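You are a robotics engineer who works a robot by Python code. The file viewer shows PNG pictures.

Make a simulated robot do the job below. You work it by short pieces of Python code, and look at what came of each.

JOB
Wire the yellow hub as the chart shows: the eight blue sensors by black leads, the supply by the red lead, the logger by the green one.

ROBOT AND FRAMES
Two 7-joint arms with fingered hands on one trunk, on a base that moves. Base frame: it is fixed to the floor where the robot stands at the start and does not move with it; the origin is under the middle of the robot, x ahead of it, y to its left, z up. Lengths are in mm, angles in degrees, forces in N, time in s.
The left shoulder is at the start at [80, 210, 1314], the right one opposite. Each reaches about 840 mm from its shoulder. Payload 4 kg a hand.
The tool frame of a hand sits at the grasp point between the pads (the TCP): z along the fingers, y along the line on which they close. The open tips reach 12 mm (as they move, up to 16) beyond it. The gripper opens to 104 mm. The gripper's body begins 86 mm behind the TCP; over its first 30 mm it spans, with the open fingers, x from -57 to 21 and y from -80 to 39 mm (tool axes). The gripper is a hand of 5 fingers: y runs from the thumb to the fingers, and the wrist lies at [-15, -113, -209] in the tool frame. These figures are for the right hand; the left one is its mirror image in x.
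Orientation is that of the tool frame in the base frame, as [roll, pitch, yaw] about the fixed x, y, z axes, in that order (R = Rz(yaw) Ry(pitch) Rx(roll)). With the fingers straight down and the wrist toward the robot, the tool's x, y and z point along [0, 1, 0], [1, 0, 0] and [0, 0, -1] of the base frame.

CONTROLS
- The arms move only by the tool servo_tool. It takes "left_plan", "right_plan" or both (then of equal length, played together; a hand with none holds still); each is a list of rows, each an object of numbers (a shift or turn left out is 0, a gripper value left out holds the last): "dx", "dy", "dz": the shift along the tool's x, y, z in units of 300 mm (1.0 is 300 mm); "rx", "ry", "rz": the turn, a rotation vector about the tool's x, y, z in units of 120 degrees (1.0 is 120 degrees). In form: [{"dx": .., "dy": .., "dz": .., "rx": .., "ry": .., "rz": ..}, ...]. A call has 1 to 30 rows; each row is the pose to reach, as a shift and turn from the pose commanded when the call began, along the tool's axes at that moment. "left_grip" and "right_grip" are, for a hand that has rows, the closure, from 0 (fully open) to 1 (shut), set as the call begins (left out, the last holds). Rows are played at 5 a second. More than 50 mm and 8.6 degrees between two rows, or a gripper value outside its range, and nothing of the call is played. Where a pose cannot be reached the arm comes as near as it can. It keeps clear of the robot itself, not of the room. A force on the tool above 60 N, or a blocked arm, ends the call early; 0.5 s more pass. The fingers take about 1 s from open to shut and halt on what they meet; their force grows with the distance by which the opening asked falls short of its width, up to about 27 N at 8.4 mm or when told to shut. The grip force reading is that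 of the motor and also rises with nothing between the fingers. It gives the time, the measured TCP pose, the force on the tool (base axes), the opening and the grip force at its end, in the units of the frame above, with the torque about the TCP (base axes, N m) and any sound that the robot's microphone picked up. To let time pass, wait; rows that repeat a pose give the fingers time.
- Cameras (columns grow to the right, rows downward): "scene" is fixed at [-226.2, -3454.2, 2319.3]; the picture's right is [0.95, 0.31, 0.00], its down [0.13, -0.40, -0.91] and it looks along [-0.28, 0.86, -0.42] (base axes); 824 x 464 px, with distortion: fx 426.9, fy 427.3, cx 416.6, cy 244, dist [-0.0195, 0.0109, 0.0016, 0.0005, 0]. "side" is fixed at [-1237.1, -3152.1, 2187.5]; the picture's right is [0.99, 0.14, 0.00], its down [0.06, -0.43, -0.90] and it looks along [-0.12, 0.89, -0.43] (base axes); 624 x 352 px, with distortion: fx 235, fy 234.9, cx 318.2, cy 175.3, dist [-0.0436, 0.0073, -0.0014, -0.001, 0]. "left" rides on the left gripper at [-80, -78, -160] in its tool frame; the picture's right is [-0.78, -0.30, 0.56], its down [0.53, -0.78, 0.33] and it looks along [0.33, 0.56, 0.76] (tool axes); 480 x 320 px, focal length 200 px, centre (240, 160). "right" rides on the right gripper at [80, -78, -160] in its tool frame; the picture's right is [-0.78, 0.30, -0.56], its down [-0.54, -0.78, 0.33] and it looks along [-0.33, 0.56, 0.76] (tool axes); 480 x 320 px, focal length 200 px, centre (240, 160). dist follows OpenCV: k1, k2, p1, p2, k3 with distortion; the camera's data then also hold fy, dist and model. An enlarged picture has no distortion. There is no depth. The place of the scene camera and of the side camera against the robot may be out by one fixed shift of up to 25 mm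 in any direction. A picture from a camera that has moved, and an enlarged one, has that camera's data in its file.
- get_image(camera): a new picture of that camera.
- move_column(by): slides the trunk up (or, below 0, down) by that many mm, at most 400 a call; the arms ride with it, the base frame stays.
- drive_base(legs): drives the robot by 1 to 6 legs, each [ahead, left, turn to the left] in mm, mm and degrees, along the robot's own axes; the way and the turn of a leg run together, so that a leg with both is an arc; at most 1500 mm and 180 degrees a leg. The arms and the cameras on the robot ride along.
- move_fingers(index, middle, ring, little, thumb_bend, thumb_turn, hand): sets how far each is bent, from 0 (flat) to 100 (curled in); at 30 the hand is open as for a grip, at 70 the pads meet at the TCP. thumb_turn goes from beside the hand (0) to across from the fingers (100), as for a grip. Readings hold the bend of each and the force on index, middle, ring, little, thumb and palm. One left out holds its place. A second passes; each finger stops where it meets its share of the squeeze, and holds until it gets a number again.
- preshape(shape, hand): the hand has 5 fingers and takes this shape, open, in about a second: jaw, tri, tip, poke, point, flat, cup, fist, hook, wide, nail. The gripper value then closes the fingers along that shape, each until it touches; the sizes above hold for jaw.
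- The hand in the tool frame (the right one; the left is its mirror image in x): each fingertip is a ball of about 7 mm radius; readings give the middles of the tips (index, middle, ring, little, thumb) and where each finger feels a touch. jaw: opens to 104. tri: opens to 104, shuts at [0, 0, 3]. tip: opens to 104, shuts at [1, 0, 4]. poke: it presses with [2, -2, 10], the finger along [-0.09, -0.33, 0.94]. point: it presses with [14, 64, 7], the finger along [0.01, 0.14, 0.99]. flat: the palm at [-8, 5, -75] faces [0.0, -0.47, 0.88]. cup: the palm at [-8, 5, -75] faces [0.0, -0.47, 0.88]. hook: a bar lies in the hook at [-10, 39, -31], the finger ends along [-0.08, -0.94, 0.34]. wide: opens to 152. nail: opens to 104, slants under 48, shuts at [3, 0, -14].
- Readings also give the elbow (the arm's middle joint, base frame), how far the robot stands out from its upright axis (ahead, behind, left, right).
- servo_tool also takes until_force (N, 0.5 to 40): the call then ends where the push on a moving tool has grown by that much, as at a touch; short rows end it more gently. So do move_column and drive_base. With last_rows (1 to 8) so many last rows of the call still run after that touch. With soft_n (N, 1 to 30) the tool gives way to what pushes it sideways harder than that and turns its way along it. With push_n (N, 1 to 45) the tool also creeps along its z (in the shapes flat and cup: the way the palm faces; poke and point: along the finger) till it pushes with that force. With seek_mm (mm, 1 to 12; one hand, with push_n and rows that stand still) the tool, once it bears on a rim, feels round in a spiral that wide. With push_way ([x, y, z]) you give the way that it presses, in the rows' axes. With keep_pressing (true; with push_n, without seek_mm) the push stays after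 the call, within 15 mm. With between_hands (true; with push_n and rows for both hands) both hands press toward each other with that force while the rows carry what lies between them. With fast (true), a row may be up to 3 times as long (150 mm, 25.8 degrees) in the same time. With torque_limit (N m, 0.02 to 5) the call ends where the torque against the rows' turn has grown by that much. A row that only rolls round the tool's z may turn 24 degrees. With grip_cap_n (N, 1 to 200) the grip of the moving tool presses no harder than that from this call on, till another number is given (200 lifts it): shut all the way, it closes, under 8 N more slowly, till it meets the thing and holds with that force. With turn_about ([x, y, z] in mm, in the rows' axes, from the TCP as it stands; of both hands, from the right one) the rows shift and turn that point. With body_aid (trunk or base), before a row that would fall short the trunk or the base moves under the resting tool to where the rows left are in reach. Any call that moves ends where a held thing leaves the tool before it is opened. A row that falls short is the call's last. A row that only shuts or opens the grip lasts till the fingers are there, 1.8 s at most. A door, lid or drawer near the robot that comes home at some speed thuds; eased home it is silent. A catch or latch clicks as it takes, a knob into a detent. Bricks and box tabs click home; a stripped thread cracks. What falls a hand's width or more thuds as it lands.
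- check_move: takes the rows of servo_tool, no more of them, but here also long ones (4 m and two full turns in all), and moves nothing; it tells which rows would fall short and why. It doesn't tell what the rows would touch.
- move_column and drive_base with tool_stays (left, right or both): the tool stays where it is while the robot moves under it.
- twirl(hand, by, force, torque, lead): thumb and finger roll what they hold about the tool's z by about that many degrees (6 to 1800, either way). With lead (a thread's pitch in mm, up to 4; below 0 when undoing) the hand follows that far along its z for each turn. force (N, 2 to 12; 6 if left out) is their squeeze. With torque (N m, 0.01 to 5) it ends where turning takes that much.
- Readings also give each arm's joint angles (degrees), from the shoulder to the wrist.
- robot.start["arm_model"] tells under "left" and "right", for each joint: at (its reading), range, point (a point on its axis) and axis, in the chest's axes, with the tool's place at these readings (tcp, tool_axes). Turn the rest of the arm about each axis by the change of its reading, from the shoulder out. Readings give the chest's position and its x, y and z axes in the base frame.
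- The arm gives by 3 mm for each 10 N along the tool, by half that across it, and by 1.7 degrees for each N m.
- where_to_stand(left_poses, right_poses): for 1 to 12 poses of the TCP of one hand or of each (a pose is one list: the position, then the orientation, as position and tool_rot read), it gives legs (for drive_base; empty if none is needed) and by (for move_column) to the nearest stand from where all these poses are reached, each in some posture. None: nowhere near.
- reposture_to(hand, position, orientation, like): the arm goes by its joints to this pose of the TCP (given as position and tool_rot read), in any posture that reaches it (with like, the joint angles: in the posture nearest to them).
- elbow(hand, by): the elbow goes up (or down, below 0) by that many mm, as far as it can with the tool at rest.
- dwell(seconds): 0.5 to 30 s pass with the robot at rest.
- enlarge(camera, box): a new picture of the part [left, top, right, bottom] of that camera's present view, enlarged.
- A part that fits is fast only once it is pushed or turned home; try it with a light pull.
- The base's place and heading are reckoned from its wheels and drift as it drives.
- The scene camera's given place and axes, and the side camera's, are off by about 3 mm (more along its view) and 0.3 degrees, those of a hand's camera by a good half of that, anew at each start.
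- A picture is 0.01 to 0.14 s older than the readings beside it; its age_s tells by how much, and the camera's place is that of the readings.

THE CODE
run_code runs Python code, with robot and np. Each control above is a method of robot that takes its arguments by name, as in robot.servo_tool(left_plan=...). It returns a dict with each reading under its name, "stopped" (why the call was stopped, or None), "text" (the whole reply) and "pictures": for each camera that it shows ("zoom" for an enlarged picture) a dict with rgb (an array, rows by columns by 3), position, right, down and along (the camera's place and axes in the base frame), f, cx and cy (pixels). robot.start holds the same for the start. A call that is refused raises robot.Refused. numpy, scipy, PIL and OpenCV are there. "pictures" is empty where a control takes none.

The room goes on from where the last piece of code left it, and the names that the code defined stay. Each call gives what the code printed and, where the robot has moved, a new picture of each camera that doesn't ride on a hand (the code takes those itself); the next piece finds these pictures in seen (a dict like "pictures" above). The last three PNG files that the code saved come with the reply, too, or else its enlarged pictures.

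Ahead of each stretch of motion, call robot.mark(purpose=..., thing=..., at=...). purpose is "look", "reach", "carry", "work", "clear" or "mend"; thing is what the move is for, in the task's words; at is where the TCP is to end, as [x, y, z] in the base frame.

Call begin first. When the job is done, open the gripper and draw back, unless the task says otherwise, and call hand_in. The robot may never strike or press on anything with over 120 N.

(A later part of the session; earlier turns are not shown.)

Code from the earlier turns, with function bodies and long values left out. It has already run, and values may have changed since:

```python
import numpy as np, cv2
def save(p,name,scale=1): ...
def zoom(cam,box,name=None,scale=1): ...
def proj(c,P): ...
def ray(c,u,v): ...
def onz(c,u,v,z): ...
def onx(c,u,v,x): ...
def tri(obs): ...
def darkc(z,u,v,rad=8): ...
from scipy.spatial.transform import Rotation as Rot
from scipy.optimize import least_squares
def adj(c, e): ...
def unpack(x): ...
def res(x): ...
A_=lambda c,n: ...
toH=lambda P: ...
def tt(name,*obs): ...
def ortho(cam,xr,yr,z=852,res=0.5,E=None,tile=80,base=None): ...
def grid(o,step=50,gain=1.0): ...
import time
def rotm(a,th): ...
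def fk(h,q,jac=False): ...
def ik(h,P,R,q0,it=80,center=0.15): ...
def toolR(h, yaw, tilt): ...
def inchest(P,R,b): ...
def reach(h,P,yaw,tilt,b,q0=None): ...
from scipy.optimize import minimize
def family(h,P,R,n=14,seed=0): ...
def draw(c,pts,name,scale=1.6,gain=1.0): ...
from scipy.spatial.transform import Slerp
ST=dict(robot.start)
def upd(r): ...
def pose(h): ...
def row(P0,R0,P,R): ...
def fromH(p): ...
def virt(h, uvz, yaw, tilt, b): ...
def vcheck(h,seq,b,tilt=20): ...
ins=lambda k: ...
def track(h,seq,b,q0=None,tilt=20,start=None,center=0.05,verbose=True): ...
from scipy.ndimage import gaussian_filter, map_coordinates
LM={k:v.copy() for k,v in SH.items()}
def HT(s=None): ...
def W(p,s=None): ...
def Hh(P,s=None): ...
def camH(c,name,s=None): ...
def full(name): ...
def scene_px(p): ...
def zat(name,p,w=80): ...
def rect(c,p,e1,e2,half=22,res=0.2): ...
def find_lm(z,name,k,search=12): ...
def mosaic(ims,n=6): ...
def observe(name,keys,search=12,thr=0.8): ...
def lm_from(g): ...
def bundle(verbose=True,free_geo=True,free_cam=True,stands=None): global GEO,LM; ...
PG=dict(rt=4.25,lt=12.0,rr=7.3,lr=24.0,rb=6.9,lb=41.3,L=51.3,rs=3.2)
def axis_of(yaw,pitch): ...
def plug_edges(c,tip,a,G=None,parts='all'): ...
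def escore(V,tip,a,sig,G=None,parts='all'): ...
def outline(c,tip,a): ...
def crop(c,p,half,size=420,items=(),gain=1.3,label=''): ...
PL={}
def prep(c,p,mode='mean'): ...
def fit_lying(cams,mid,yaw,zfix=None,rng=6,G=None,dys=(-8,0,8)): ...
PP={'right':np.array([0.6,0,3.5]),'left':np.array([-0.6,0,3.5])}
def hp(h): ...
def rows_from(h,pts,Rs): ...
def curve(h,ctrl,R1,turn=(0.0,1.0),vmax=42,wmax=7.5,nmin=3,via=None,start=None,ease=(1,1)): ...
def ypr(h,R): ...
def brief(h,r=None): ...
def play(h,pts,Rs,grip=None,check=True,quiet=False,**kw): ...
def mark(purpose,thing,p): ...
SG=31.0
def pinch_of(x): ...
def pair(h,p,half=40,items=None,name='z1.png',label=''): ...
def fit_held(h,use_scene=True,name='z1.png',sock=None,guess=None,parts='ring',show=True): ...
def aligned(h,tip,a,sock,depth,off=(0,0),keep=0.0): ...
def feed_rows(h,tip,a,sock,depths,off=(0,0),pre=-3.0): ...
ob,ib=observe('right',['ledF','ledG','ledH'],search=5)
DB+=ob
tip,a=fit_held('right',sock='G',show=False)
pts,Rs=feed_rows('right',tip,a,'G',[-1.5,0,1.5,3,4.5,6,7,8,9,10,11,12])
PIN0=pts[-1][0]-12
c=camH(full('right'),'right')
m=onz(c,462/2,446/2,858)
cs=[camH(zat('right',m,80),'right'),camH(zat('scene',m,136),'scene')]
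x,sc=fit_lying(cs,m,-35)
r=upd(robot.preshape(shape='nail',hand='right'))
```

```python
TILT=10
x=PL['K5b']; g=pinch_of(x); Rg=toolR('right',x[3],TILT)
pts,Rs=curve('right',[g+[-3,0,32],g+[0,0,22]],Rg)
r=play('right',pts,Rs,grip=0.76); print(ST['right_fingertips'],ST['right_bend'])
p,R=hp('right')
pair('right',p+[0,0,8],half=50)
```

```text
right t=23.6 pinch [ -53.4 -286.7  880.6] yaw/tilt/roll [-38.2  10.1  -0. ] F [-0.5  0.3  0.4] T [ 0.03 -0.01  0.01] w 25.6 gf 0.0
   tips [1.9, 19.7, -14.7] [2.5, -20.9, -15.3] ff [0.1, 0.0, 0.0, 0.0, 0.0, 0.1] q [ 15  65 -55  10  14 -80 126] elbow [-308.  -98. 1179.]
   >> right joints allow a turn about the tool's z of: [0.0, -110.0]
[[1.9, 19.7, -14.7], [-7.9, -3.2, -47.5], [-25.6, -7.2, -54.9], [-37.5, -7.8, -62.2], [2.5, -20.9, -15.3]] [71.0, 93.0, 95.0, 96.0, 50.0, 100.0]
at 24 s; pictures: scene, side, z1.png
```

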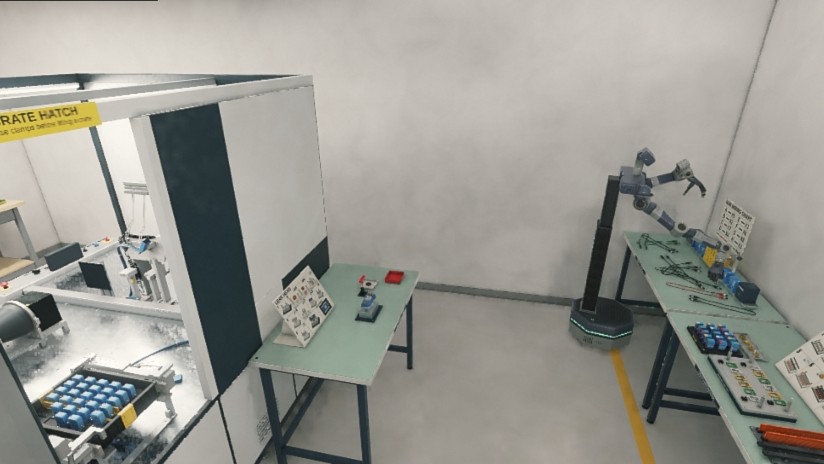

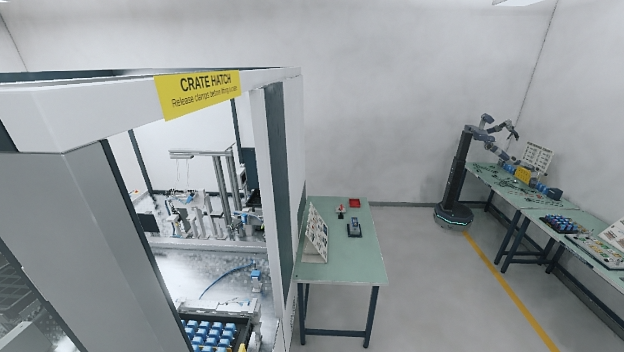

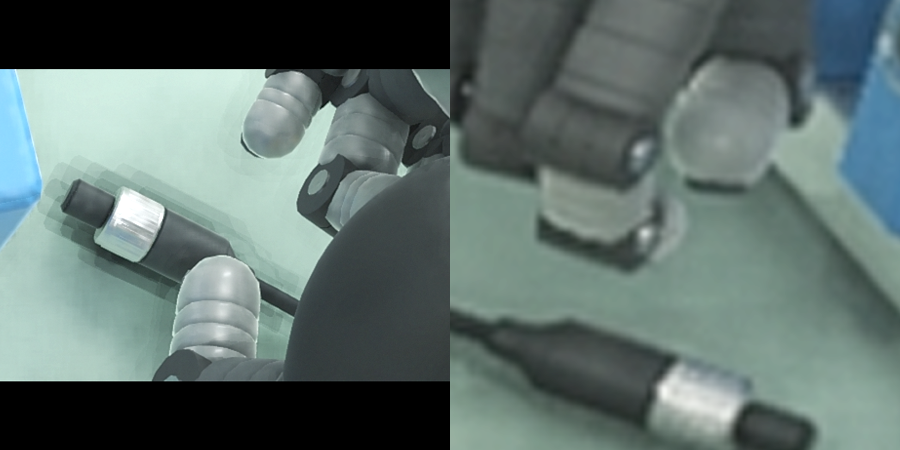

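```python
def toolcam(c,name,h):
    d=camH(c,name); p,R=hp(h); o=p-R@PP[h]
    d['position']=(d['position']-o)@R
    for k in ('right','down','along'): d[k]=d[k]@R
    return d
za=zoom('right',[200,125,320,255]); zb=zat('scene',p+[0,0,45],60)
ca,cb=toolcam(za,'right','right'),toolcam(zb,'scene','right')
ax=[([[0,-80,0],[0,80,0]],(255,255,0)),([[0,0,0],[0,0,-80]],(0,255,255))]+[([[0,y,0]],(255,255,0),str(y)) for y in (-60,-40,-20,20,40)]+[([t],(255,0,0)) for t in ST['right_fingertips']]
draw(ca,ax,'z1.png',2.6,1.7); draw(cb,ax,'z2.png',1.5,1.7)
zl=zat('left',p+[0,0,45],80); cl_=toolcam(zl,'left','right'); draw(cl_,ax,'z3.png',2,1.7);
```

```text
at 24 s; pictures: z1.png, z2.png, z3.png
```

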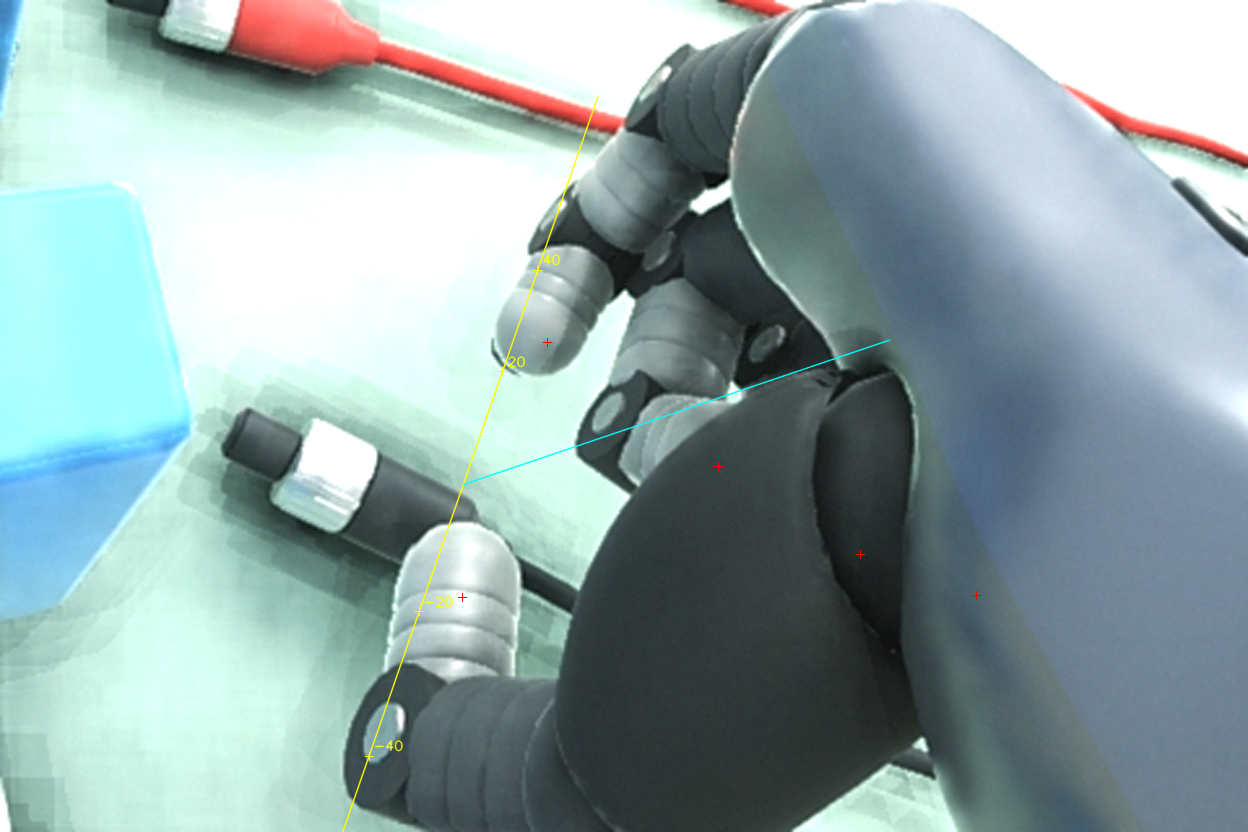

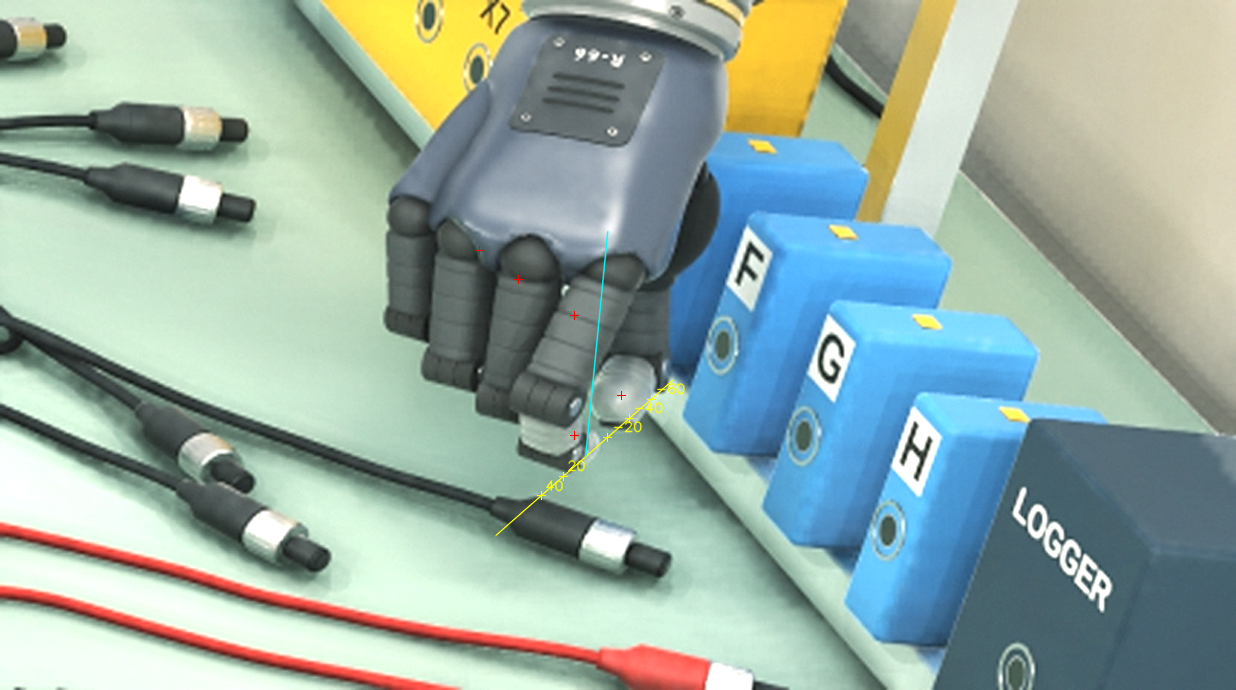

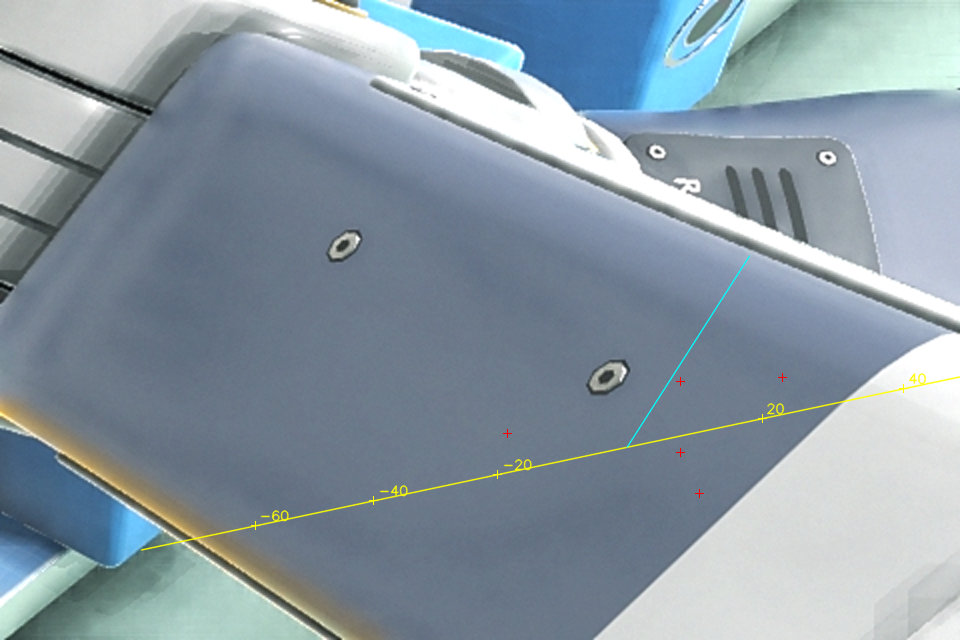

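```python
for nm,uv,xs in (('thumb IP',(384,732),(8,10,12,14)),('index DIP',(553,217),(6,8,10)),('index PIP',(654,85),(6,9,12)),('middle DIP',(608,412),(-3,-1,1)),('middle PIP',(657,251),(-3,-1,1)),('index nail',(497,352),(4,7))):
    print(nm,[onx(ca,uv[0]/2.6,uv[1]/2.6,xx).round(1).tolist() for xx in xs])
print('PIP',tri([(ca,654/2.6,85/2.6),(cb,575/1.5,407/1.5)]))
print('DIP',tri([(ca,553/2.6,217/2.6),(cb,578/1.5,452/1.5)]))
print('thumbIP',tri([(ca,384/2.6,732/2.6),(cb,667/1.5,364/1.5)]))
```

```text
thumb IP [[8.0, -40.9, -18.0], [10.0, -41.8, -21.9], [12.0, -42.8, -25.8], [14.0, -43.7, -29.8]]
index DIP [[6.0, 42.0, -11.5], [8.0, 38.8, -15.5], [10.0, 35.6, -19.5]]
index PIP [[6.0, 60.6, -29.6], [9.0, 55.1, -34.8], [12.0, 49.7, -40.1]]
middle DIP [[-3.0, 6.6, -28.5], [-1.0, 4.6, -31.6], [1.0, 2.7, -34.8]]
middle PIP [[-3.0, 33.9, -29.3], [-1.0, 31.3, -32.4], [1.0, 28.7, -35.6]]
index nail [[4.0, 19.6, -4.6], [7.0, 15.9, -10.7]]
PIP (array([ 10.70831277,  52.04707454, -37.77333182]), [0.0, 0.0])
DIP (array([  8.68128745,  37.8585289 , -16.60880909]), [0.1, 0.1])
thumbIP (array([  9.10808455, -41.49214033, -20.65018073]), [0.2, 0.2])
at 24 s; pictures: none, as the robot has not moved
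```

```python
PP['right']=np.array([2.3,-0.6,-15.0])
cs=[camH(zat('right',PL['K5b'][:3],80),'right'),camH(zat('scene',PL['K5b'][:3],136),'scene')]
x,sc=fit_lying(cs,PL['K5b'][:3],PL['K5b'][3],rng=2); PL['K5b']=x; print(x.round(1),sc, hp('right')[0])
ZT=850.5
r=upd(robot.move_column(by=-25)); brief('right',r)
g=pinch_of(x); Rg=toolR('right',x[3],TILT); p0,_=hp('right')
zs=[z for z in [p0[2]-3,p0[2]-7,864,861.5,860,859,858,857,856] if z<p0[2]]
pts=[np.r_[p0[:2]+(g[:2]-p0[:2])*min(1,(i+1)/2),z] for i,z in enumerate(zs)]
r=play('right',pts,[Rg]*len(pts),until_force=3)
pair('right',g)
```

```text
[ -50.6 -292.7  857.5  -38.7   -0.4] 0.37725344074825967 [ -54.46226874 -286.00904886  899.17089117]
right t=24.6 pinch [ -55.1 -285.5  875.3] yaw/tilt/roll [-38.3  10.1  -0.1] F [ 0.4  0.1 -0.1] T [-0.01 -0.02 -0.03] w 25.2 gf 0.1
   tips [1.9, 19.7, -14.7] [2.5, -20.9, -15.3] ff [0.0, 0.1, 0.0, 0.0, 0.0, 0.0] q [ 15  65 -57  10  16 -80 126] elbow [-309. -103. 1151.]
Traceback (most recent call last):
  File "code37", line 10, in <module>
    r=play('right',pts,[Rg]*len(pts),until_force=3)
  File "code26", line 42, in play
    if not c.startswith('every row'): raise RuntimeError(c.split('\n')[0])
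                                      ^^^^^^^^^^^^^^^^^^^^^^^^^^^^^^^^^^^^
RuntimeError: right hand would fall short: row 5, 6, 7, 8, 9 (row 5: joint 4 at its end (1 is at the shoulder); short by 3.0 mm and 0.0 degrees; the last pose is in reach with the trunk moved by -50.0 mm; with body_aid the robot looks for a place from which the rows are in reach)
at 25 s; pictures: scene, side, 329_zoom.png, 330_zoom.png
```

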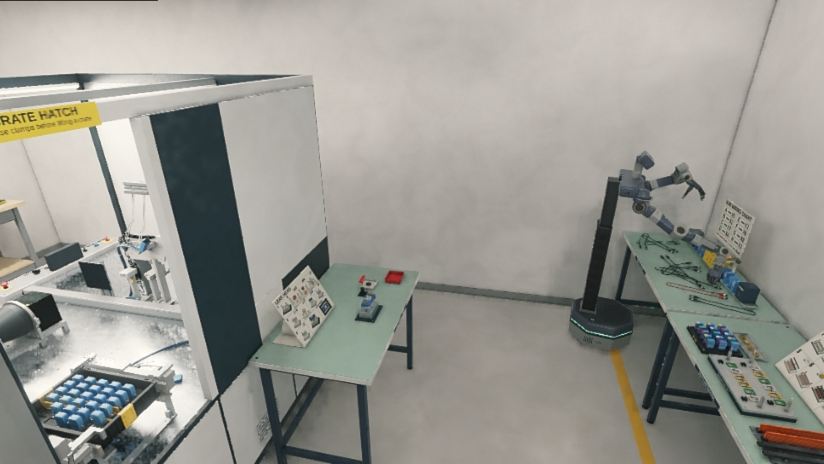

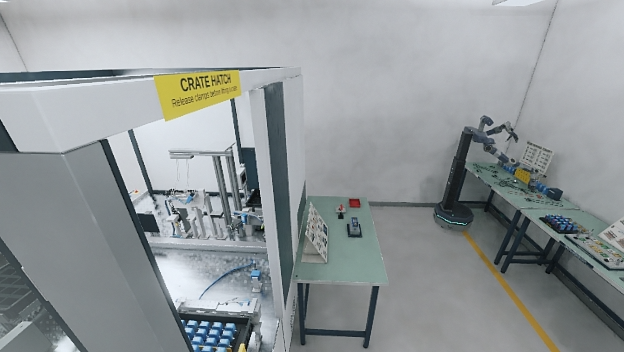

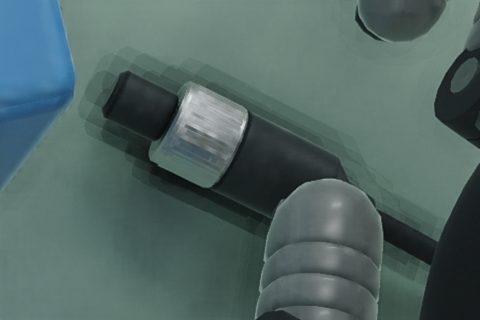

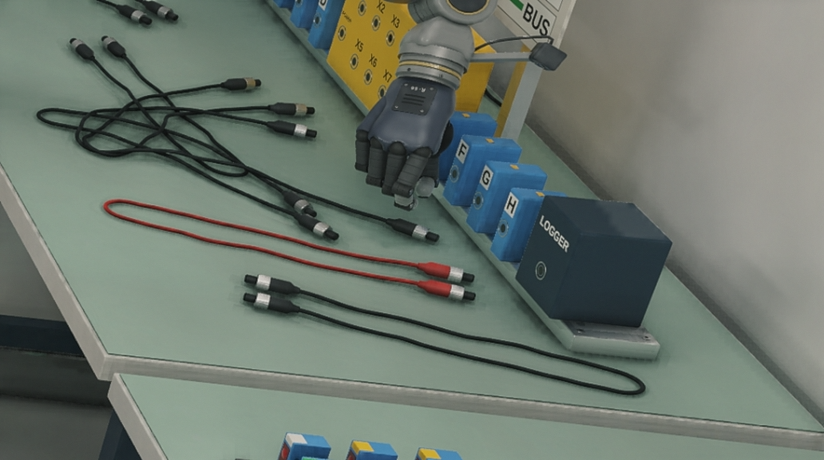

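```python
r=upd(robot.move_column(by=-25,tool_stays='right')); brief('right',r); print(ST['chest position'])
g=pinch_of(x); Rg=toolR('right',x[3],TILT); p0,_=hp('right')
zs=[z for z in [p0[2]-3,p0[2]-7,864,861.5,860,859,858,857,856] if z<p0[2]]
pts=[np.r_[p0[:2]+(g[:2]-p0[:2])*min(1,(i+1)/2),z] for i,z in enumerate(zs)]
r=play('right',pts,[Rg]*len(pts),until_force=3)
pair('right',g)
```

```text
right t=25.8 pinch [ -54.8 -285.3  872.4] yaw/tilt/roll [-38.2  10.1  -0. ] F [-0.4 -0.1  0.5] T [-0.01  0.    0.01] w 25.2 gf 0.0
   tips [1.9, 19.7, -14.7] [2.5, -20.9, -15.3] ff [0.1, 0.0, 0.1, 0.0, 0.0, 0.0] q [ 19  65 -58  20  15 -87 126] elbow [-323. -116. 1126.]
[379.8, 3.6, 1263.5]
right t=27.8 pinch [ -56.3 -289.7  858.1] yaw/tilt/roll [-38.8  10.    0.1] F [0.5 0.1 1.3] T [ 0.03 -0.01  0.04] w 25.2 gf 0.0
   tips [1.9, 19.7, -14.7] [2.5, -20.9, -15.3] ff [0.4, 0.0, 0.0, 0.1, 1.4, 0.0] q [ 17  65 -58  13  16 -82 126] elbow [-312. -105. 1127.]
   >> right_touch: [[1.1, 20.0, -6.9], -, -, -, [-2.1, -22.6, -6.7]] | right joints allow a turn about the tool's z of: [0.0, -110.0]
at 28 s; pictures: scene, side, z1.png
```

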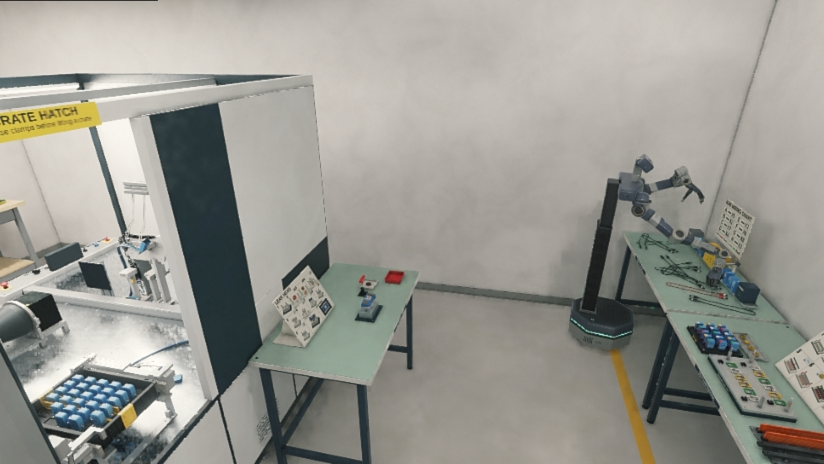

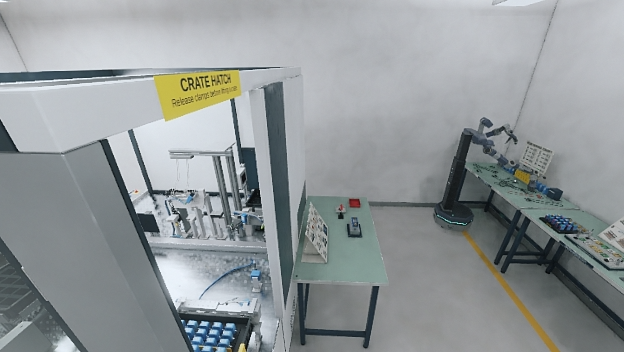

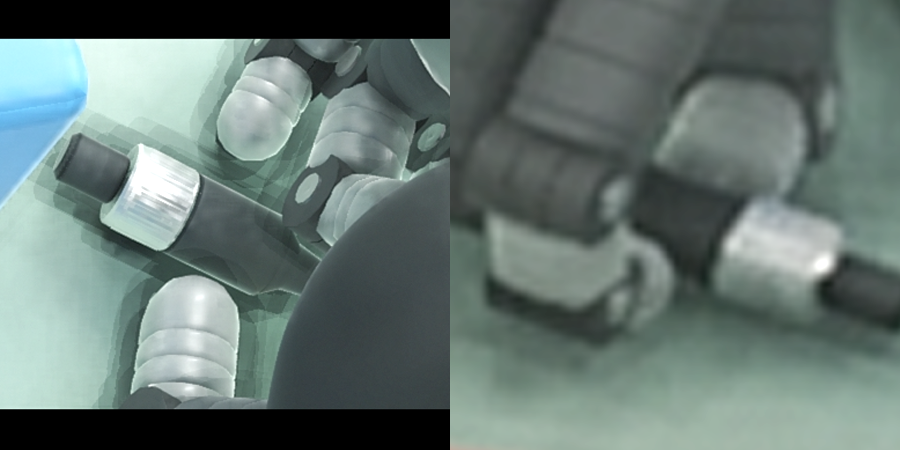

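```python
def down_way(h):
    p,R=hp(h); return [float(v) for v in R.T@np.array([0,0,-1.0])]
r=upd(robot.servo_tool(right_plan=[{}],right_grip=1.0,grip_cap_n=8,push_n=3,push_way=down_way('right'))); brief('right',r)
def fit_held(h,use_scene=True,name='z1.png',sock=None,guess=None,parts='ring',show=True,tilt=None,pics=None):
    p,R=hp(h); tl=np.radians(TILT if tilt is None else tilt); a0=R@np.array([np.cos(tl)*(1 if h=='right' else -1),0,np.sin(tl)])
    yw,pt=np.degrees(np.arctan2(a0[1],a0[0])),np.degrees(np.arcsin(a0[2]))
    m0=p+R@np.array([0,0,1.0])+a0*(SG-15) if guess is None else guess   # point 15 mm behind the tip
    cs=[camH(zat(h,m0,80),h)]
    if use_scene: cs.append(camH(zat('scene',m0,136),'scene'))
    Vs=[prep(c,m0,'mean') for c in cs]; tips=np.array(ST[h+'_fingertips']); ym=0.5*((tips[0,1]+tips[4,1])/2)+0.5*PP[h][1]
    def pen(x):
        a=axis_of(x[3],x[4]); q=R.T@(x[:3]-p)+PP[h]; at=R.T@a; s=-(q[0]-PP[h][0])/at[0]; c=q+s*at
        return ((c[1]-ym)/8)**2+((c[2]-PP[h][2]-1)/20)**2+((x[3]-yw)/60)**2+((x[4]-pt)/100)**2
    wts=[1.0,0.8]
    def f(x,sig):
        a=axis_of(x[3],x[4]); return -sum(w*escore(V,x[:3]+15*a,a,sig,None,parts if i==0 else 'front') for i,(V,w) in enumerate(zip(Vs,wts)))+pen(x)
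    piv=m0-a0*(SG-15); cand=[]
    for ds in np.arange(-6,6.1,2):
        for dp in (-12,-6,0,6,12):
            for dy in (-6,0,6):
                for dz in (-2,0,2):
                    a=axis_of(yw+dy,pt+dp); cand.append(np.r_[piv+a*(SG-15+ds)+[0,0,dz],yw+dy,pt+dp])
    cand.sort(key=lambda x:f(x,1.2)); best=None
    for x in cand[:3]:
        for sig,st in ((0.9,1.0),(0.3,0.35)):
            sim=np.vstack([x]+[x+np.eye(5)[i]*st*(1 if i<3 else 3) for i in range(5)])
            s=minimize(f,x,args=(sig,),method='Nelder-Mead',options=dict(initial_simplex=sim,xatol=0.02,fatol=1e-4)); x=s.x
        if best is None or s.fun<best.fun: best=s
    x=best.x; a=axis_of(x[3],x[4]); tip=x[:3]+15*a
    sc=[round(float(escore(V,tip,a,0.3,None,parts if i==0 else 'front')),2) for i,V in enumerate(Vs)]
    tt=R.T@(tip-p)+PP[h]; at=R.T@a; s=-(tt[0]-PP[h][0])/at[0]
    global HELD; HELD=dict(tip=tt,a=at,sc=sc)
    print('held: tip',tip.round(1),'yaw,pitch',x[3:].round(1),'scores',sc,'grip point (tool)',(tt+s*at-PP[h]).round(1),'s %.1f'%abs(s),'tip(tool)',tt.round(1),'' if sock is None else 'tip-socket %s'%(tip-LM[sock]).round(1))
    if show:
        th=np.linspace(0,2*np.pi,30); ex=[] if sock is None else [(LM[sock]+np.c_[0*th,4.8*np.cos(th),4.8*np.sin(th)],(0,255,255))]
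        save(mosaic([crop(c,tip-a*12,36,400,outline(c,tip,a)+ex) for c in cs],len(cs)),name)
    return tip,a
tip,a=fit_held('right')
```

```text
right t=28.9 pinch [ -56.2 -289.2  857.2] yaw/tilt/roll [-38.8   9.9   0.1] F [-0.7 -0.2  2.3] T [-0.04  0.02  0.04] w 11.9 gf 7.9
   tips [2.6, 10.2, -14.0] [3.5, -15.3, -16.3] ff [5.4, 0.0, 0.0, 0.1, 3.4, 0.0] q [ 16  65 -58  12  16 -82 126] elbow [-311. -108. 1129.]
   >> right_touch: [[1.9, 9.4, -12.5], -, -, -, [1.5, -8.8, -15.4]] | right joints allow a turn about the tool's z of: [0.0, -110.0]
held: tip [ -32.3 -310.2  856.1] yaw,pitch [-41.8  -4.8] scores [0.48, 0.26] grip point (tool) [-0.  -0.2 -1.6] s 32.2 tip(tool) [33.4  0.8 -8.5]
at 29 s; pictures: scene, side, z1.png
```

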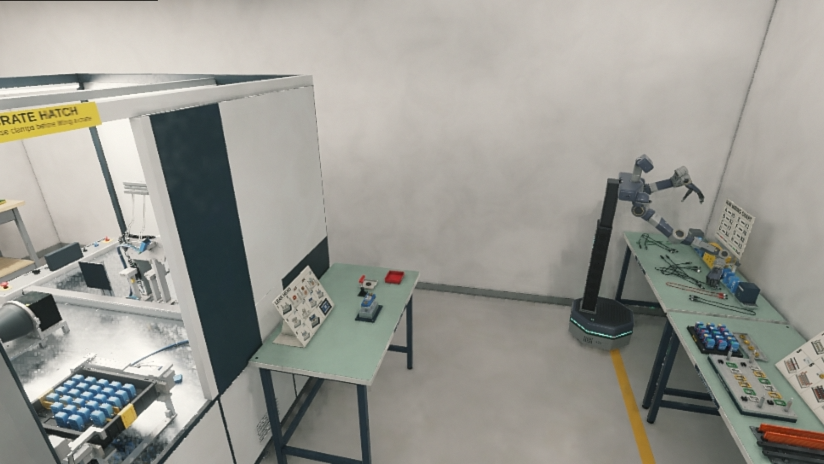

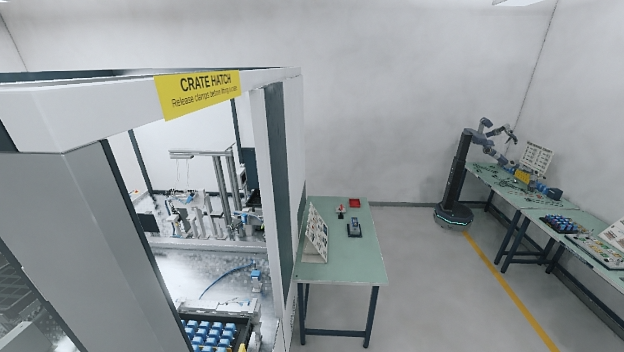

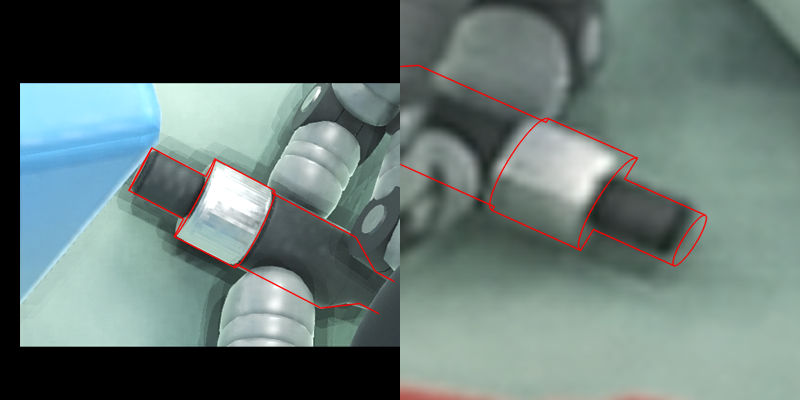

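```python
def held_now(h):
    p,R=hp(h); return p+R@(HELD['tip']-PP[h]),R@HELD['a']
def place_pose(h,sock,depth,roll=0.0,off=(0,0)):
    """hand pose that lays the held plug on the socket's axis; roll>0 raises the thumb's side"""
    R=toolR(h,0,TILT); a=R@HELD['a']; ax=np.cross(a,[1,0,0]); Q=Rot.from_rotvec(ax/max(np.linalg.norm(ax),1e-9)*np.arccos(np.clip(a[0],-1,1))).as_matrix()
    R=Rot.from_euler('x',roll*(1 if h=='right' else -1),degrees=True).as_matrix()@Q@R
    return LM[sock]+[depth,off[0],off[1]]-R@(HELD['tip']-PP[h]),R
p0,_=hp('right'); e,Re=place_pose('right','G',-9)
pts,Rs=curve('right',[p0+[0,0,35],e+[-14,0,0],e],Re,turn=(0.15,0.95),vmax=12)
mark('carry','black lead plug to sensor G',LM['G']+[-20,0,-15])
r=play('right',pts,Rs)
tip,a=fit_held('right',sock='G')
```

```text
right t=32.5 pinch [ -40.8 -298.9  902.9] yaw/tilt/roll [ 2.6 15.1 -0.1] F [0.  0.3 0. ] T [-0.02 -0.07 -0.04] w 9.4 gf 3.8
   tips [3.6, 10.4, -12.9] [3.3, -13.5, -15.4] ff [5.3, 0.0, 0.0, 0.1, 5.4, 0.1] q [ 44  56 -67  56  13 -72  95] elbow [-417. -182. 1090.]
   >> right_touch: [[3.8, 6.6, -14.1], -, -, -, [2.9, -8.7, -14.9]] | right joints allow a turn about the tool's z of: [50.0, -70.0]
held: tip [  -9.2 -301.1  900.5] yaw,pitch [-3.7 -2.9] scores [0.35, 0.17] grip point (tool) [0.  0.1 0.8] s 31.5 tip(tool) [32.1  3.  -4.5] tip-socket [-9.2 -3.4 -4.2]
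at 33 s; pictures: scene, side, z1.png
```

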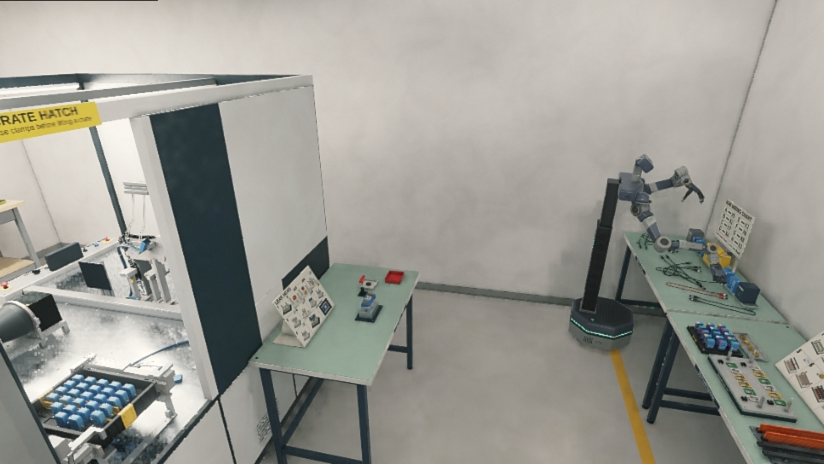

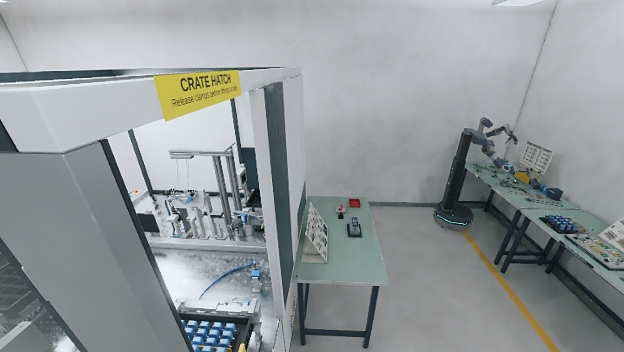

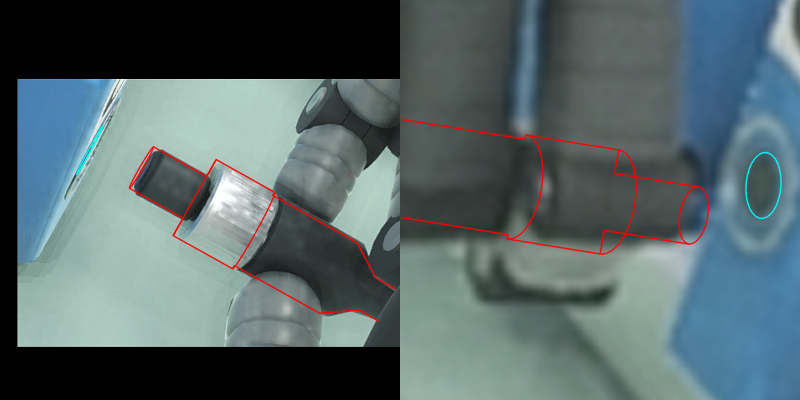

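```python
z=zat('right',tip-a*14,80); c=camH(z,'right')
save(crop(c,tip-a*16,26,900,(),gain=1.5),'z1.png')
zs_=camH(zat('side',tip,100),'scene') if False else None
zl=zat('left',tip,80); save(zl,'z2.png',1.5)
print(robot.get_image(camera='right').keys())
```

```text
dict_keys(['stopped', 'text', 'taken', 'pictures'])
at 37 s; pictures: z1.png, z2.png
```

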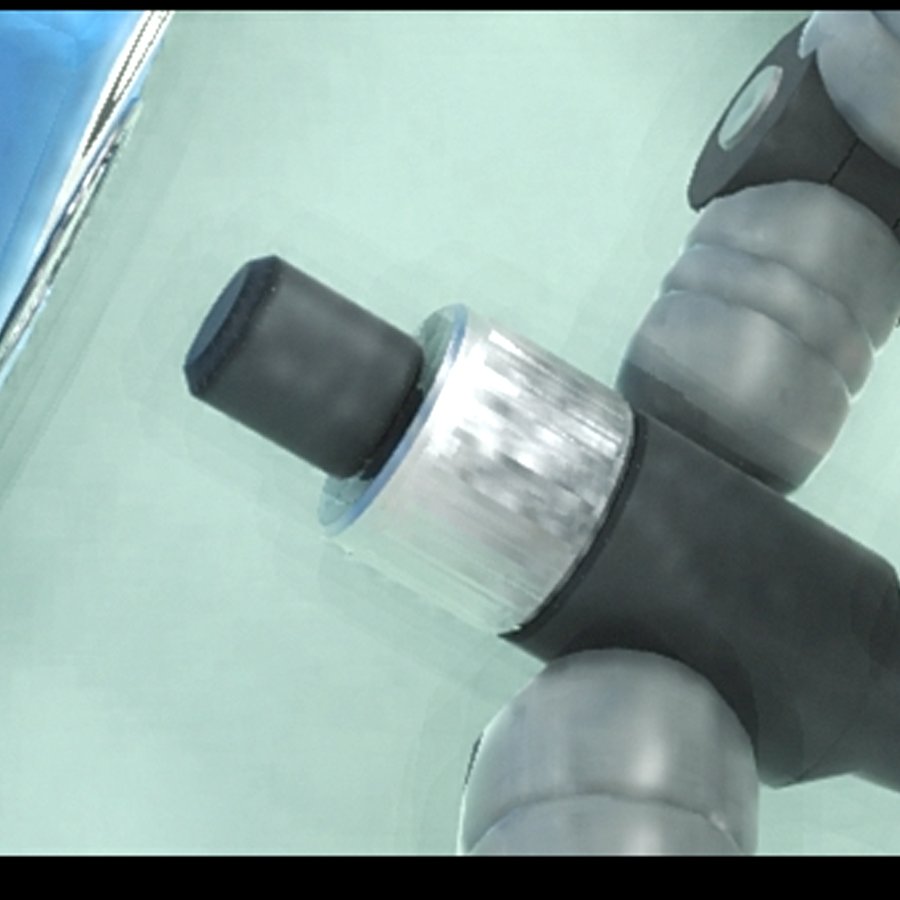

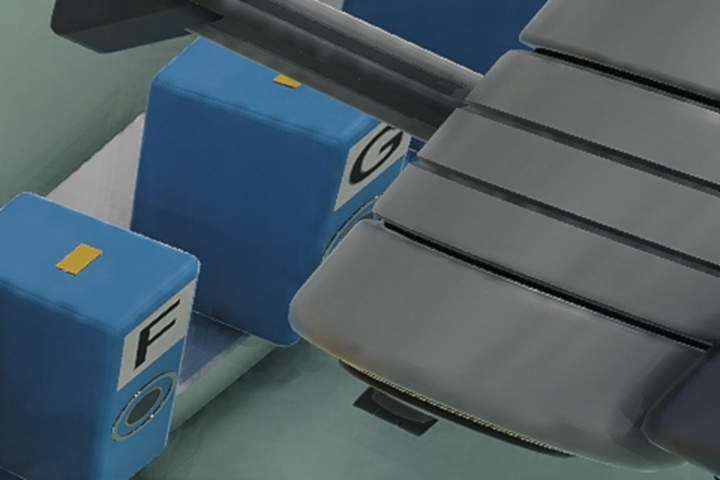

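```python
def edges2(c,tip,a,ca=None):
    """list of (s, r, angle, polarity, kind); angle 0 faces the camera, 90 is the outline"""
    G=PG; d=c['position']-(tip-a*12); d/=np.linalg.norm(d); ca=a@d; E=[]
    hid=max(0,-ca)/np.sqrt(1-ca*ca)*6.4
    for sg in (90,-90):
        for s in np.linspace(1.5,max(3,G['lt']-1.5-hid),8): E.append((s,G['rt'],sg,1,0))
        for s in np.linspace(G['lt']+1.5,G['lr']-1.5,6): E.append((s,G['rr'],sg,0,1))
        for s in np.linspace(G['lr']+2,G['lb']-1,10): E.append((s,G['rb'],sg,1,2))
    for t in np.linspace(-62,62,11): E.append((0,G['rt']-0.75,t+(180 if ca>0 else 0),1,3))
    for t in np.linspace(-74,74,21): E.append((G['lr'],RARC,t,1,4))
    if ca<-0.08:
        for t in np.linspace(-25,25,5): E.append((G['lt'],G['rr']-0.5,t,-1,5))
    return np.array(E,float)
RARC=7.2
def epts(c,tip,a,E):
    d=c['position']-(tip-a*12); d/=np.linalg.norm(d); n=np.cross(a,d); n/=np.linalg.norm(n); m=np.cross(n,a); t=np.radians(E[:,2:3])
    P=tip-a*E[:,0:1]+E[:,1:2]*(np.cos(t)*m+np.sin(t)*n); side=(E[:,4]<3)
    T=np.where(side[:,None],a,-np.sin(t)*m+np.cos(t)*n); Nn=np.where(side[:,None],np.sin(t)*n,a)
    q=proj(c,P); tq=proj(c,P+0.2*T)-q; nq=np.c_[tq[:,1],-tq[:,0]]; nq/=np.linalg.norm(nq,axis=1,keepdims=True)
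    nq*=np.sign(((proj(c,P+0.2*Nn)-q)*nq).sum(1))[:,None]
    return q,nq
def refine(cs,x,prior=None,wins=(1.5,1.0,0.6,0.4),mode='mean',wv=None):
    """x: point 15 mm behind the tip, yaw, pitch"""
    Vs=[]
    for c in cs:
        f=c['rgb'].astype(np.float32); f={'mean':f.mean(2),'min':f.min(2),'max':f.max(2)}[mode]
        ppm=c['f']/((x[:3]-c['position'])@c['along']); Vs.append((c,gaussian_filter(f,0.8),ppm))
    for win in wins:
        a=axis_of(x[3],x[4]); tip=x[:3]+15*a; M=[]
        for c,g,ppm in Vs:
            E=edges2(c,tip,a); q,nq=epts(c,tip,a,E); w=max(win*ppm,1.6); ds=np.arange(-w-1,w+1.01,0.25)
            S=q[:,None,:]+ds[None,:,None]*nq[:,None,:]; I=map_coordinates(g,[S[...,1],S[...,0]],order=3,mode='nearest',prefilter=False)
            D=(I[:,8:]-I[:,:-8])/(0.5*(I[:,8:]+I[:,:-8])+30); dd=ds[4:-4]; D=np.where(E[:,3:4]==0,abs(D),D*E[:,3:4])
            j=D.argmax(1); st=D[np.arange(len(E)),j]; ok=(j>0)&(j<len(dd)-1)&(st>0.05)
            Dw=np.clip(D-0.6*st[:,None],0,None)*(abs(dd[None]-dd[j][:,None])<1.6); off=(Dw*dd).sum(1)/np.maximum(Dw.sum(1),1e-9)
            wt=np.clip(st/0.25,0,1)*ok*np.array([1,0.5,0.6,0.8,1,0.5])[E[:,4].astype(int)]
            M.append((E,q+off[:,None]*nq,nq,wt))
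        def res(x):
            a=axis_of(x[3],x[4]); tip=x[:3]+15*a; r=[]
            for (c,g,ppm),(E,t,nq,wt) in zip(Vs,M):
                q,_=epts(c,tip,a,E); r.append(((q-t)*nq).sum(1)*wt/max(0.35,0.1*ppm))
            if prior is not None: r.append(prior(x))
            return np.concatenate(r)
        s=least_squares(res,x,loss='cauchy' if prior is None else 'cauchy',f_scale=1.5 if win<0.9 else 3); x=s.x
    n=sum(len(m[0]) for m in M); r=s.fun[:n]; wt=np.concatenate([m[3] for m in M]); good=((abs(r)<1.5)&(wt>0.15)).sum()/n
    cov=np.linalg.pinv(s.jac.T@s.jac)
    return x,good,np.sqrt(np.diag(cov)),M
def held1(h,sock=None,name='z1.png',tilt=None,scene=False,show=True,ysd=0.6,w=80,mode='mean'):
    p,R=hp(h); tl=np.radians(TILT if tilt is None else tilt); sgn=1 if h=='right' else -1; a0=R@np.array([np.cos(tl)*sgn,0,np.sin(tl)])
    yw,pt=np.degrees(np.arctan2(a0[1],a0[0])),np.degrees(np.arcsin(a0[2])); m0=p+a0*(SG-15)
    c=camH(zat(h,m0,w),h); V=prep(c,m0,mode); tips=np.array(ST[h+'_fingertips']); ym=0.4*((tips[0,1]+tips[4,1])/2)+0.6*PP[h][1]
    def gp(x):
        a=axis_of(x[3],x[4]); q=R.T@(x[:3]-p)+PP[h]; at=R.T@a; s=-(q[0]-PP[h][0])/at[0]; return q+s*at,at
    def prior(x):
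        g,at=gp(x); return np.array([(g[1]-ym)/ysd,(g[2]-PP[h][2])/4,np.degrees(at[1])/6])
    cand=[]
    for ds in np.arange(-8,8.1,2):
        for dp in (-18,-12,-6,0,6,12,18,24):
            for dy in (-5,0,5):
                for dz in (-2,0,2):
                    a=axis_of(yw+dy,pt+dp); cand.append(np.r_[p+a*(SG-15+ds)+[0,0,dz],yw+dy,pt+dp])
    cand.sort(key=lambda x:-escore(V,x[:3]+15*axis_of(x[3],x[4]),axis_of(x[3],x[4]),1.0,None,'all'))
    cs=[c]+([camH(zat('scene',m0,136),'scene')] if scene else [])
    fits=[refine([c],x,prior,mode=mode) for x in cand[:5]]; x,good,sd,M=max(fits,key=lambda f:f[1])
    if scene: x,good,sd,M=refine(cs,x,prior,wins=(1.5,0.8,0.4),mode=mode)
    a=axis_of(x[3],x[4]); tip=x[:3]+15*a; g,at=gp(x); tt=R.T@(tip-p)+PP[h]
    global HELD; HELD=dict(tip=tt,a=at,good=good)
    print('held: tip',tip.round(1),'yaw,pitch',x[3:].round(1),'good %.2f'%good,'sd',sd.round(1),'grip pt',(g-PP[h]).round(1),'s %.1f'%np.linalg.norm(tt-g),'in-hand yaw,pitch',np.degrees([np.arcsin(at[1]),np.arcsin(at[2])]).round(1),'' if sock is None else 'tip-socket %s'%(tip-LM[sock]).round(1))
    if show:
        th=np.linspace(0,2*np.pi,30); ex=[] if sock is None else [(LM[sock]+np.c_[0*th,4.8*np.cos(th),4.8*np.sin(th)],(0,255,255))]
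        if len(cs)==1: cs.append(camH(zat('scene',m0,136),'scene'))
        save(mosaic([crop(c_,tip-a*13,30,400,outline(c_,tip,a)+ex) for c_ in cs],len(cs)),name)
    return tip,a
t=time.time(); tip,a=held1('right','G'); print(time.time()-t)
tip,a=held1('right','G',ysd=5,show=False)
```

```text
held: tip [ -10.  -299.5  906.7] yaw,pitch [-1.4  8.4] good 0.60 sd [0.  0.2 0.4 0.4 0.7] grip pt [ 0.  -0.2  0.8] s 31.0 in-hand yaw,pitch [4.  6.7] tip-socket [-10.   -1.9   2. ]
13.660078048706055
held: tip [ -10.1 -299.8  906.6] yaw,pitch [-1.2  9.3] good 0.62 sd [0.  0.2 0.4 0.5 0.7] grip pt [0.  0.2 1.3] s 30.8 in-hand yaw,pitch [3.7 5.8] tip-socket [-10.1  -2.2   1.9]
at 41 s; pictures: z1.png
```

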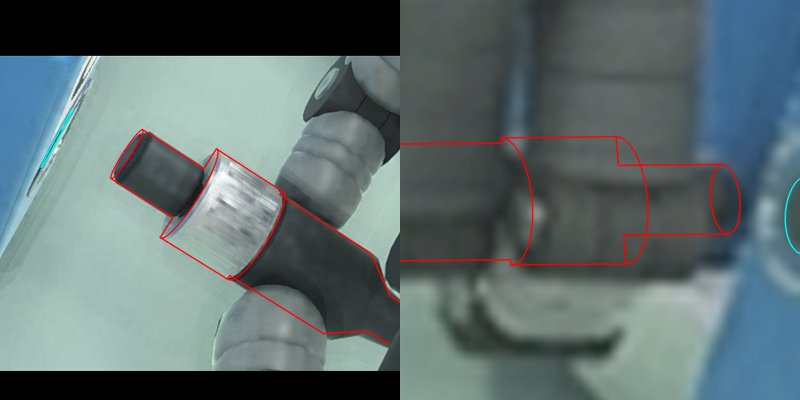

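```python
def feed(h,sock,depths,tmin=10,roll=0.0,off=(0,0),pre=-3.0,tmax=22):
    """rows: line up, then in. The hand keeps at least tmin of lean; what pitch is left the socket takes out"""
    p0,R0=hp(h); sg=1 if h=='right' else -1; at=HELD['a']; inp=np.degrees(np.arctan2(at[2],at[0]*sg))
    R=toolR(h,0,float(np.clip(inp,tmin,tmax))); a=R@at; R=Rot.from_euler('z',-np.arctan2(a[1],a[0])).as_matrix()@R
    R=Rot.from_euler('x',roll*sg,degrees=True).as_matrix()@R; a=R@at; d=R@(HELD['tip']-PP[h]); s=d@a; d2=d-s*a+s*np.array([1,0,0])
    S=LM[sock]+[0,off[0],off[1]]; p1=S+[pre,0,0]-d; sl=Slerp([0,1],Rot.from_matrix([R0,R]))
    n=max(2,int(np.degrees(Rot.from_matrix(R0.T@R).magnitude())/4)+1,int(np.linalg.norm(p1-p0)/4.5)+1); pts=[];Rs=[]
    for i in range(1,n+1):
        f=i/n; g=1-(1-f)**2; pts.append(p0+(p1-p0)*[f,g,g]); Rs.append(sl(g).as_matrix())
    for dp in depths:
        w=np.clip((dp-1)/4,0,1); pts.append(S+[dp,0,0]-(d*(1-w)+d2*w)); Rs.append(R)
    global PIN0,AXP,AXR; PIN0=(S-d2)[0]; AXP=S-d2; AXR=R
    return pts,Rs
def cam_reach(h,p,R):
    sg=1 if h=='right' else -1; c=np.array([80*sg,-78,-160.]); al=np.array([-0.33*sg,0.56,0.76]); return p+R@(c-PP[h]-al*12)
pts,Rs=feed('right','G',[-1.5,0,1.2,2.4,3.6,4.8,6,7,8,9,10,11,12])
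print('camera box middle at the end',cam_reach('right',pts[-1],Rs[-1]))
mark('work','black lead plug into sensor G',LM['G']+[-20,0,-15])
r=play('right',pts,Rs,until_force=4)
print('depth by pose',hp('right')[0][0]-PIN0, 'off',hp('right')[0]-AXP)
pair('right',LM['G']+[-12,0,0],half=35)
```

```text
camera box middle at the end [  28.9855117  -209.95858937 1071.95536387]
right t=44.1 pinch [ -26.7 -297.4  904.8] yaw/tilt/roll [ 3.9 10.1  0. ] F [-1.7 -1.3 -1.1] T [ 0.03 -0.01 -0.04] w 9.3 gf 7.5
   tips [3.0, 11.5, -12.6] [2.0, -13.2, -15.4] ff [7.5, 0.0, 0.0, 0.0, 6.6, 0.1] q [ 38  60 -66  48  15 -73  91] elbow [-387. -176. 1103.]
   >> right_touch: [[3.8, 6.2, -13.8], -, -, -, [0.8, -8.5, -15.1]] | right joints allow a turn about the tool's z of: [40.0, -70.0] | stopped in row 12 (right hand): the force on the tool changed by as much as was asked; the commanded pose now lies on the row's line, as far along as the tool got
depth by pose 4.297846853792482 off [ 4.29784685  0.02450721 -1.22579162]
at 44 s; pictures: scene, side, z1.png
```

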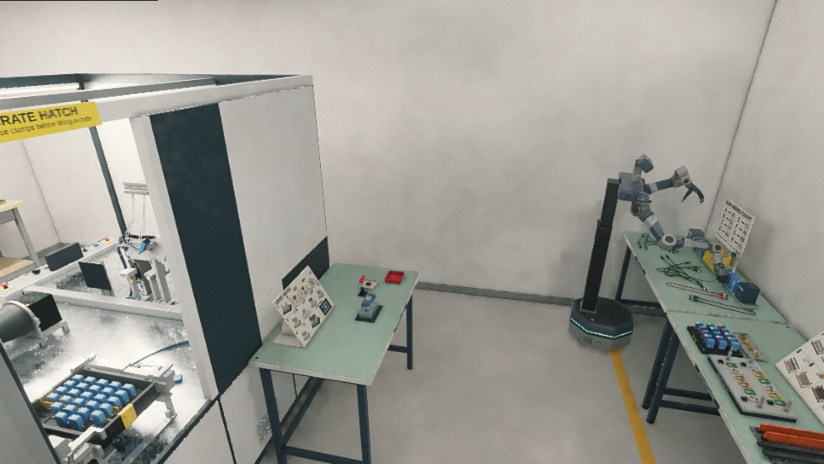

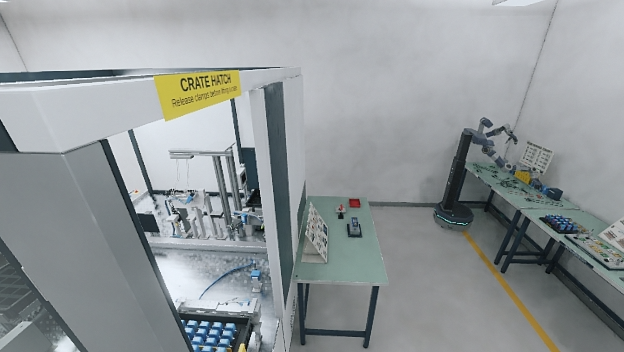

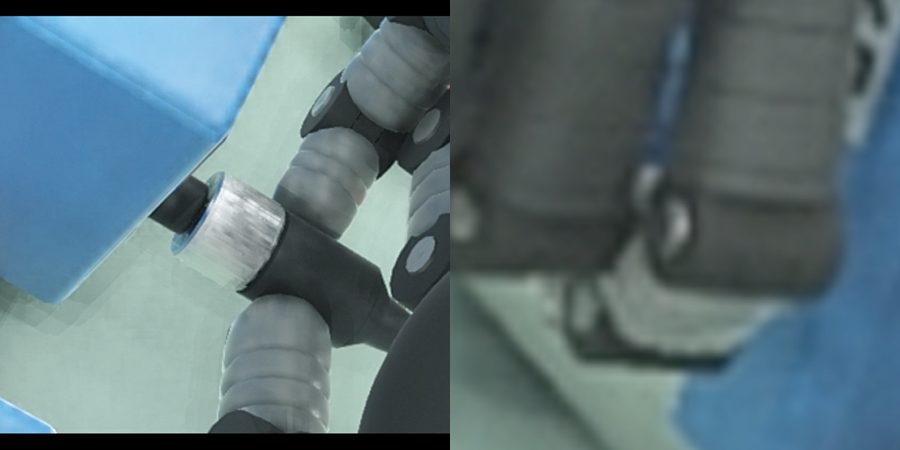

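```python
p0,R0=hp('right')
pts=[p0+[d,-0.2,-0.2] for d in (0,0.5,1.5,2.5,3.5,4.5,5.5,6.5,7.5,8.5,9.5,10.5)]
r=play('right',pts,[R0]*len(pts),grip=1.0,grip_cap_n=22,until_force=14)
print('depth by pose',hp('right')[0][0]-PIN0, 'off',hp('right')[0]-AXP)
pair('right',LM['G']+[-12,0,0],half=35)
```

```text
right t=50.2 pinch [ -21.7 -298.8  903.3] yaw/tilt/roll [ 3.5  9.8 -0. ] F [-11.2  -0.4  -0.5] T [ 0.03 -0.18 -0.02] w 8.6 gf 21.9
   tips [3.7, 9.9, -14.2] [1.3, -12.7, -16.5] ff [19.4, 0.0, 0.1, 0.0, 20.0, 0.0] q [ 36  60 -65  45  16 -72  91] elbow [-382. -173. 1110.]
   >> right_touch: [[4.1, 7.4, -14.4], -, -, -, [1.3, -9.0, -16.2]] | right joints allow a turn about the tool's z of: [30.0, -70.0]
depth by pose 9.371783480775115 off [ 9.37178348 -1.41822558 -2.72408246]
at 50 s; pictures: scene, side, z1.png
```

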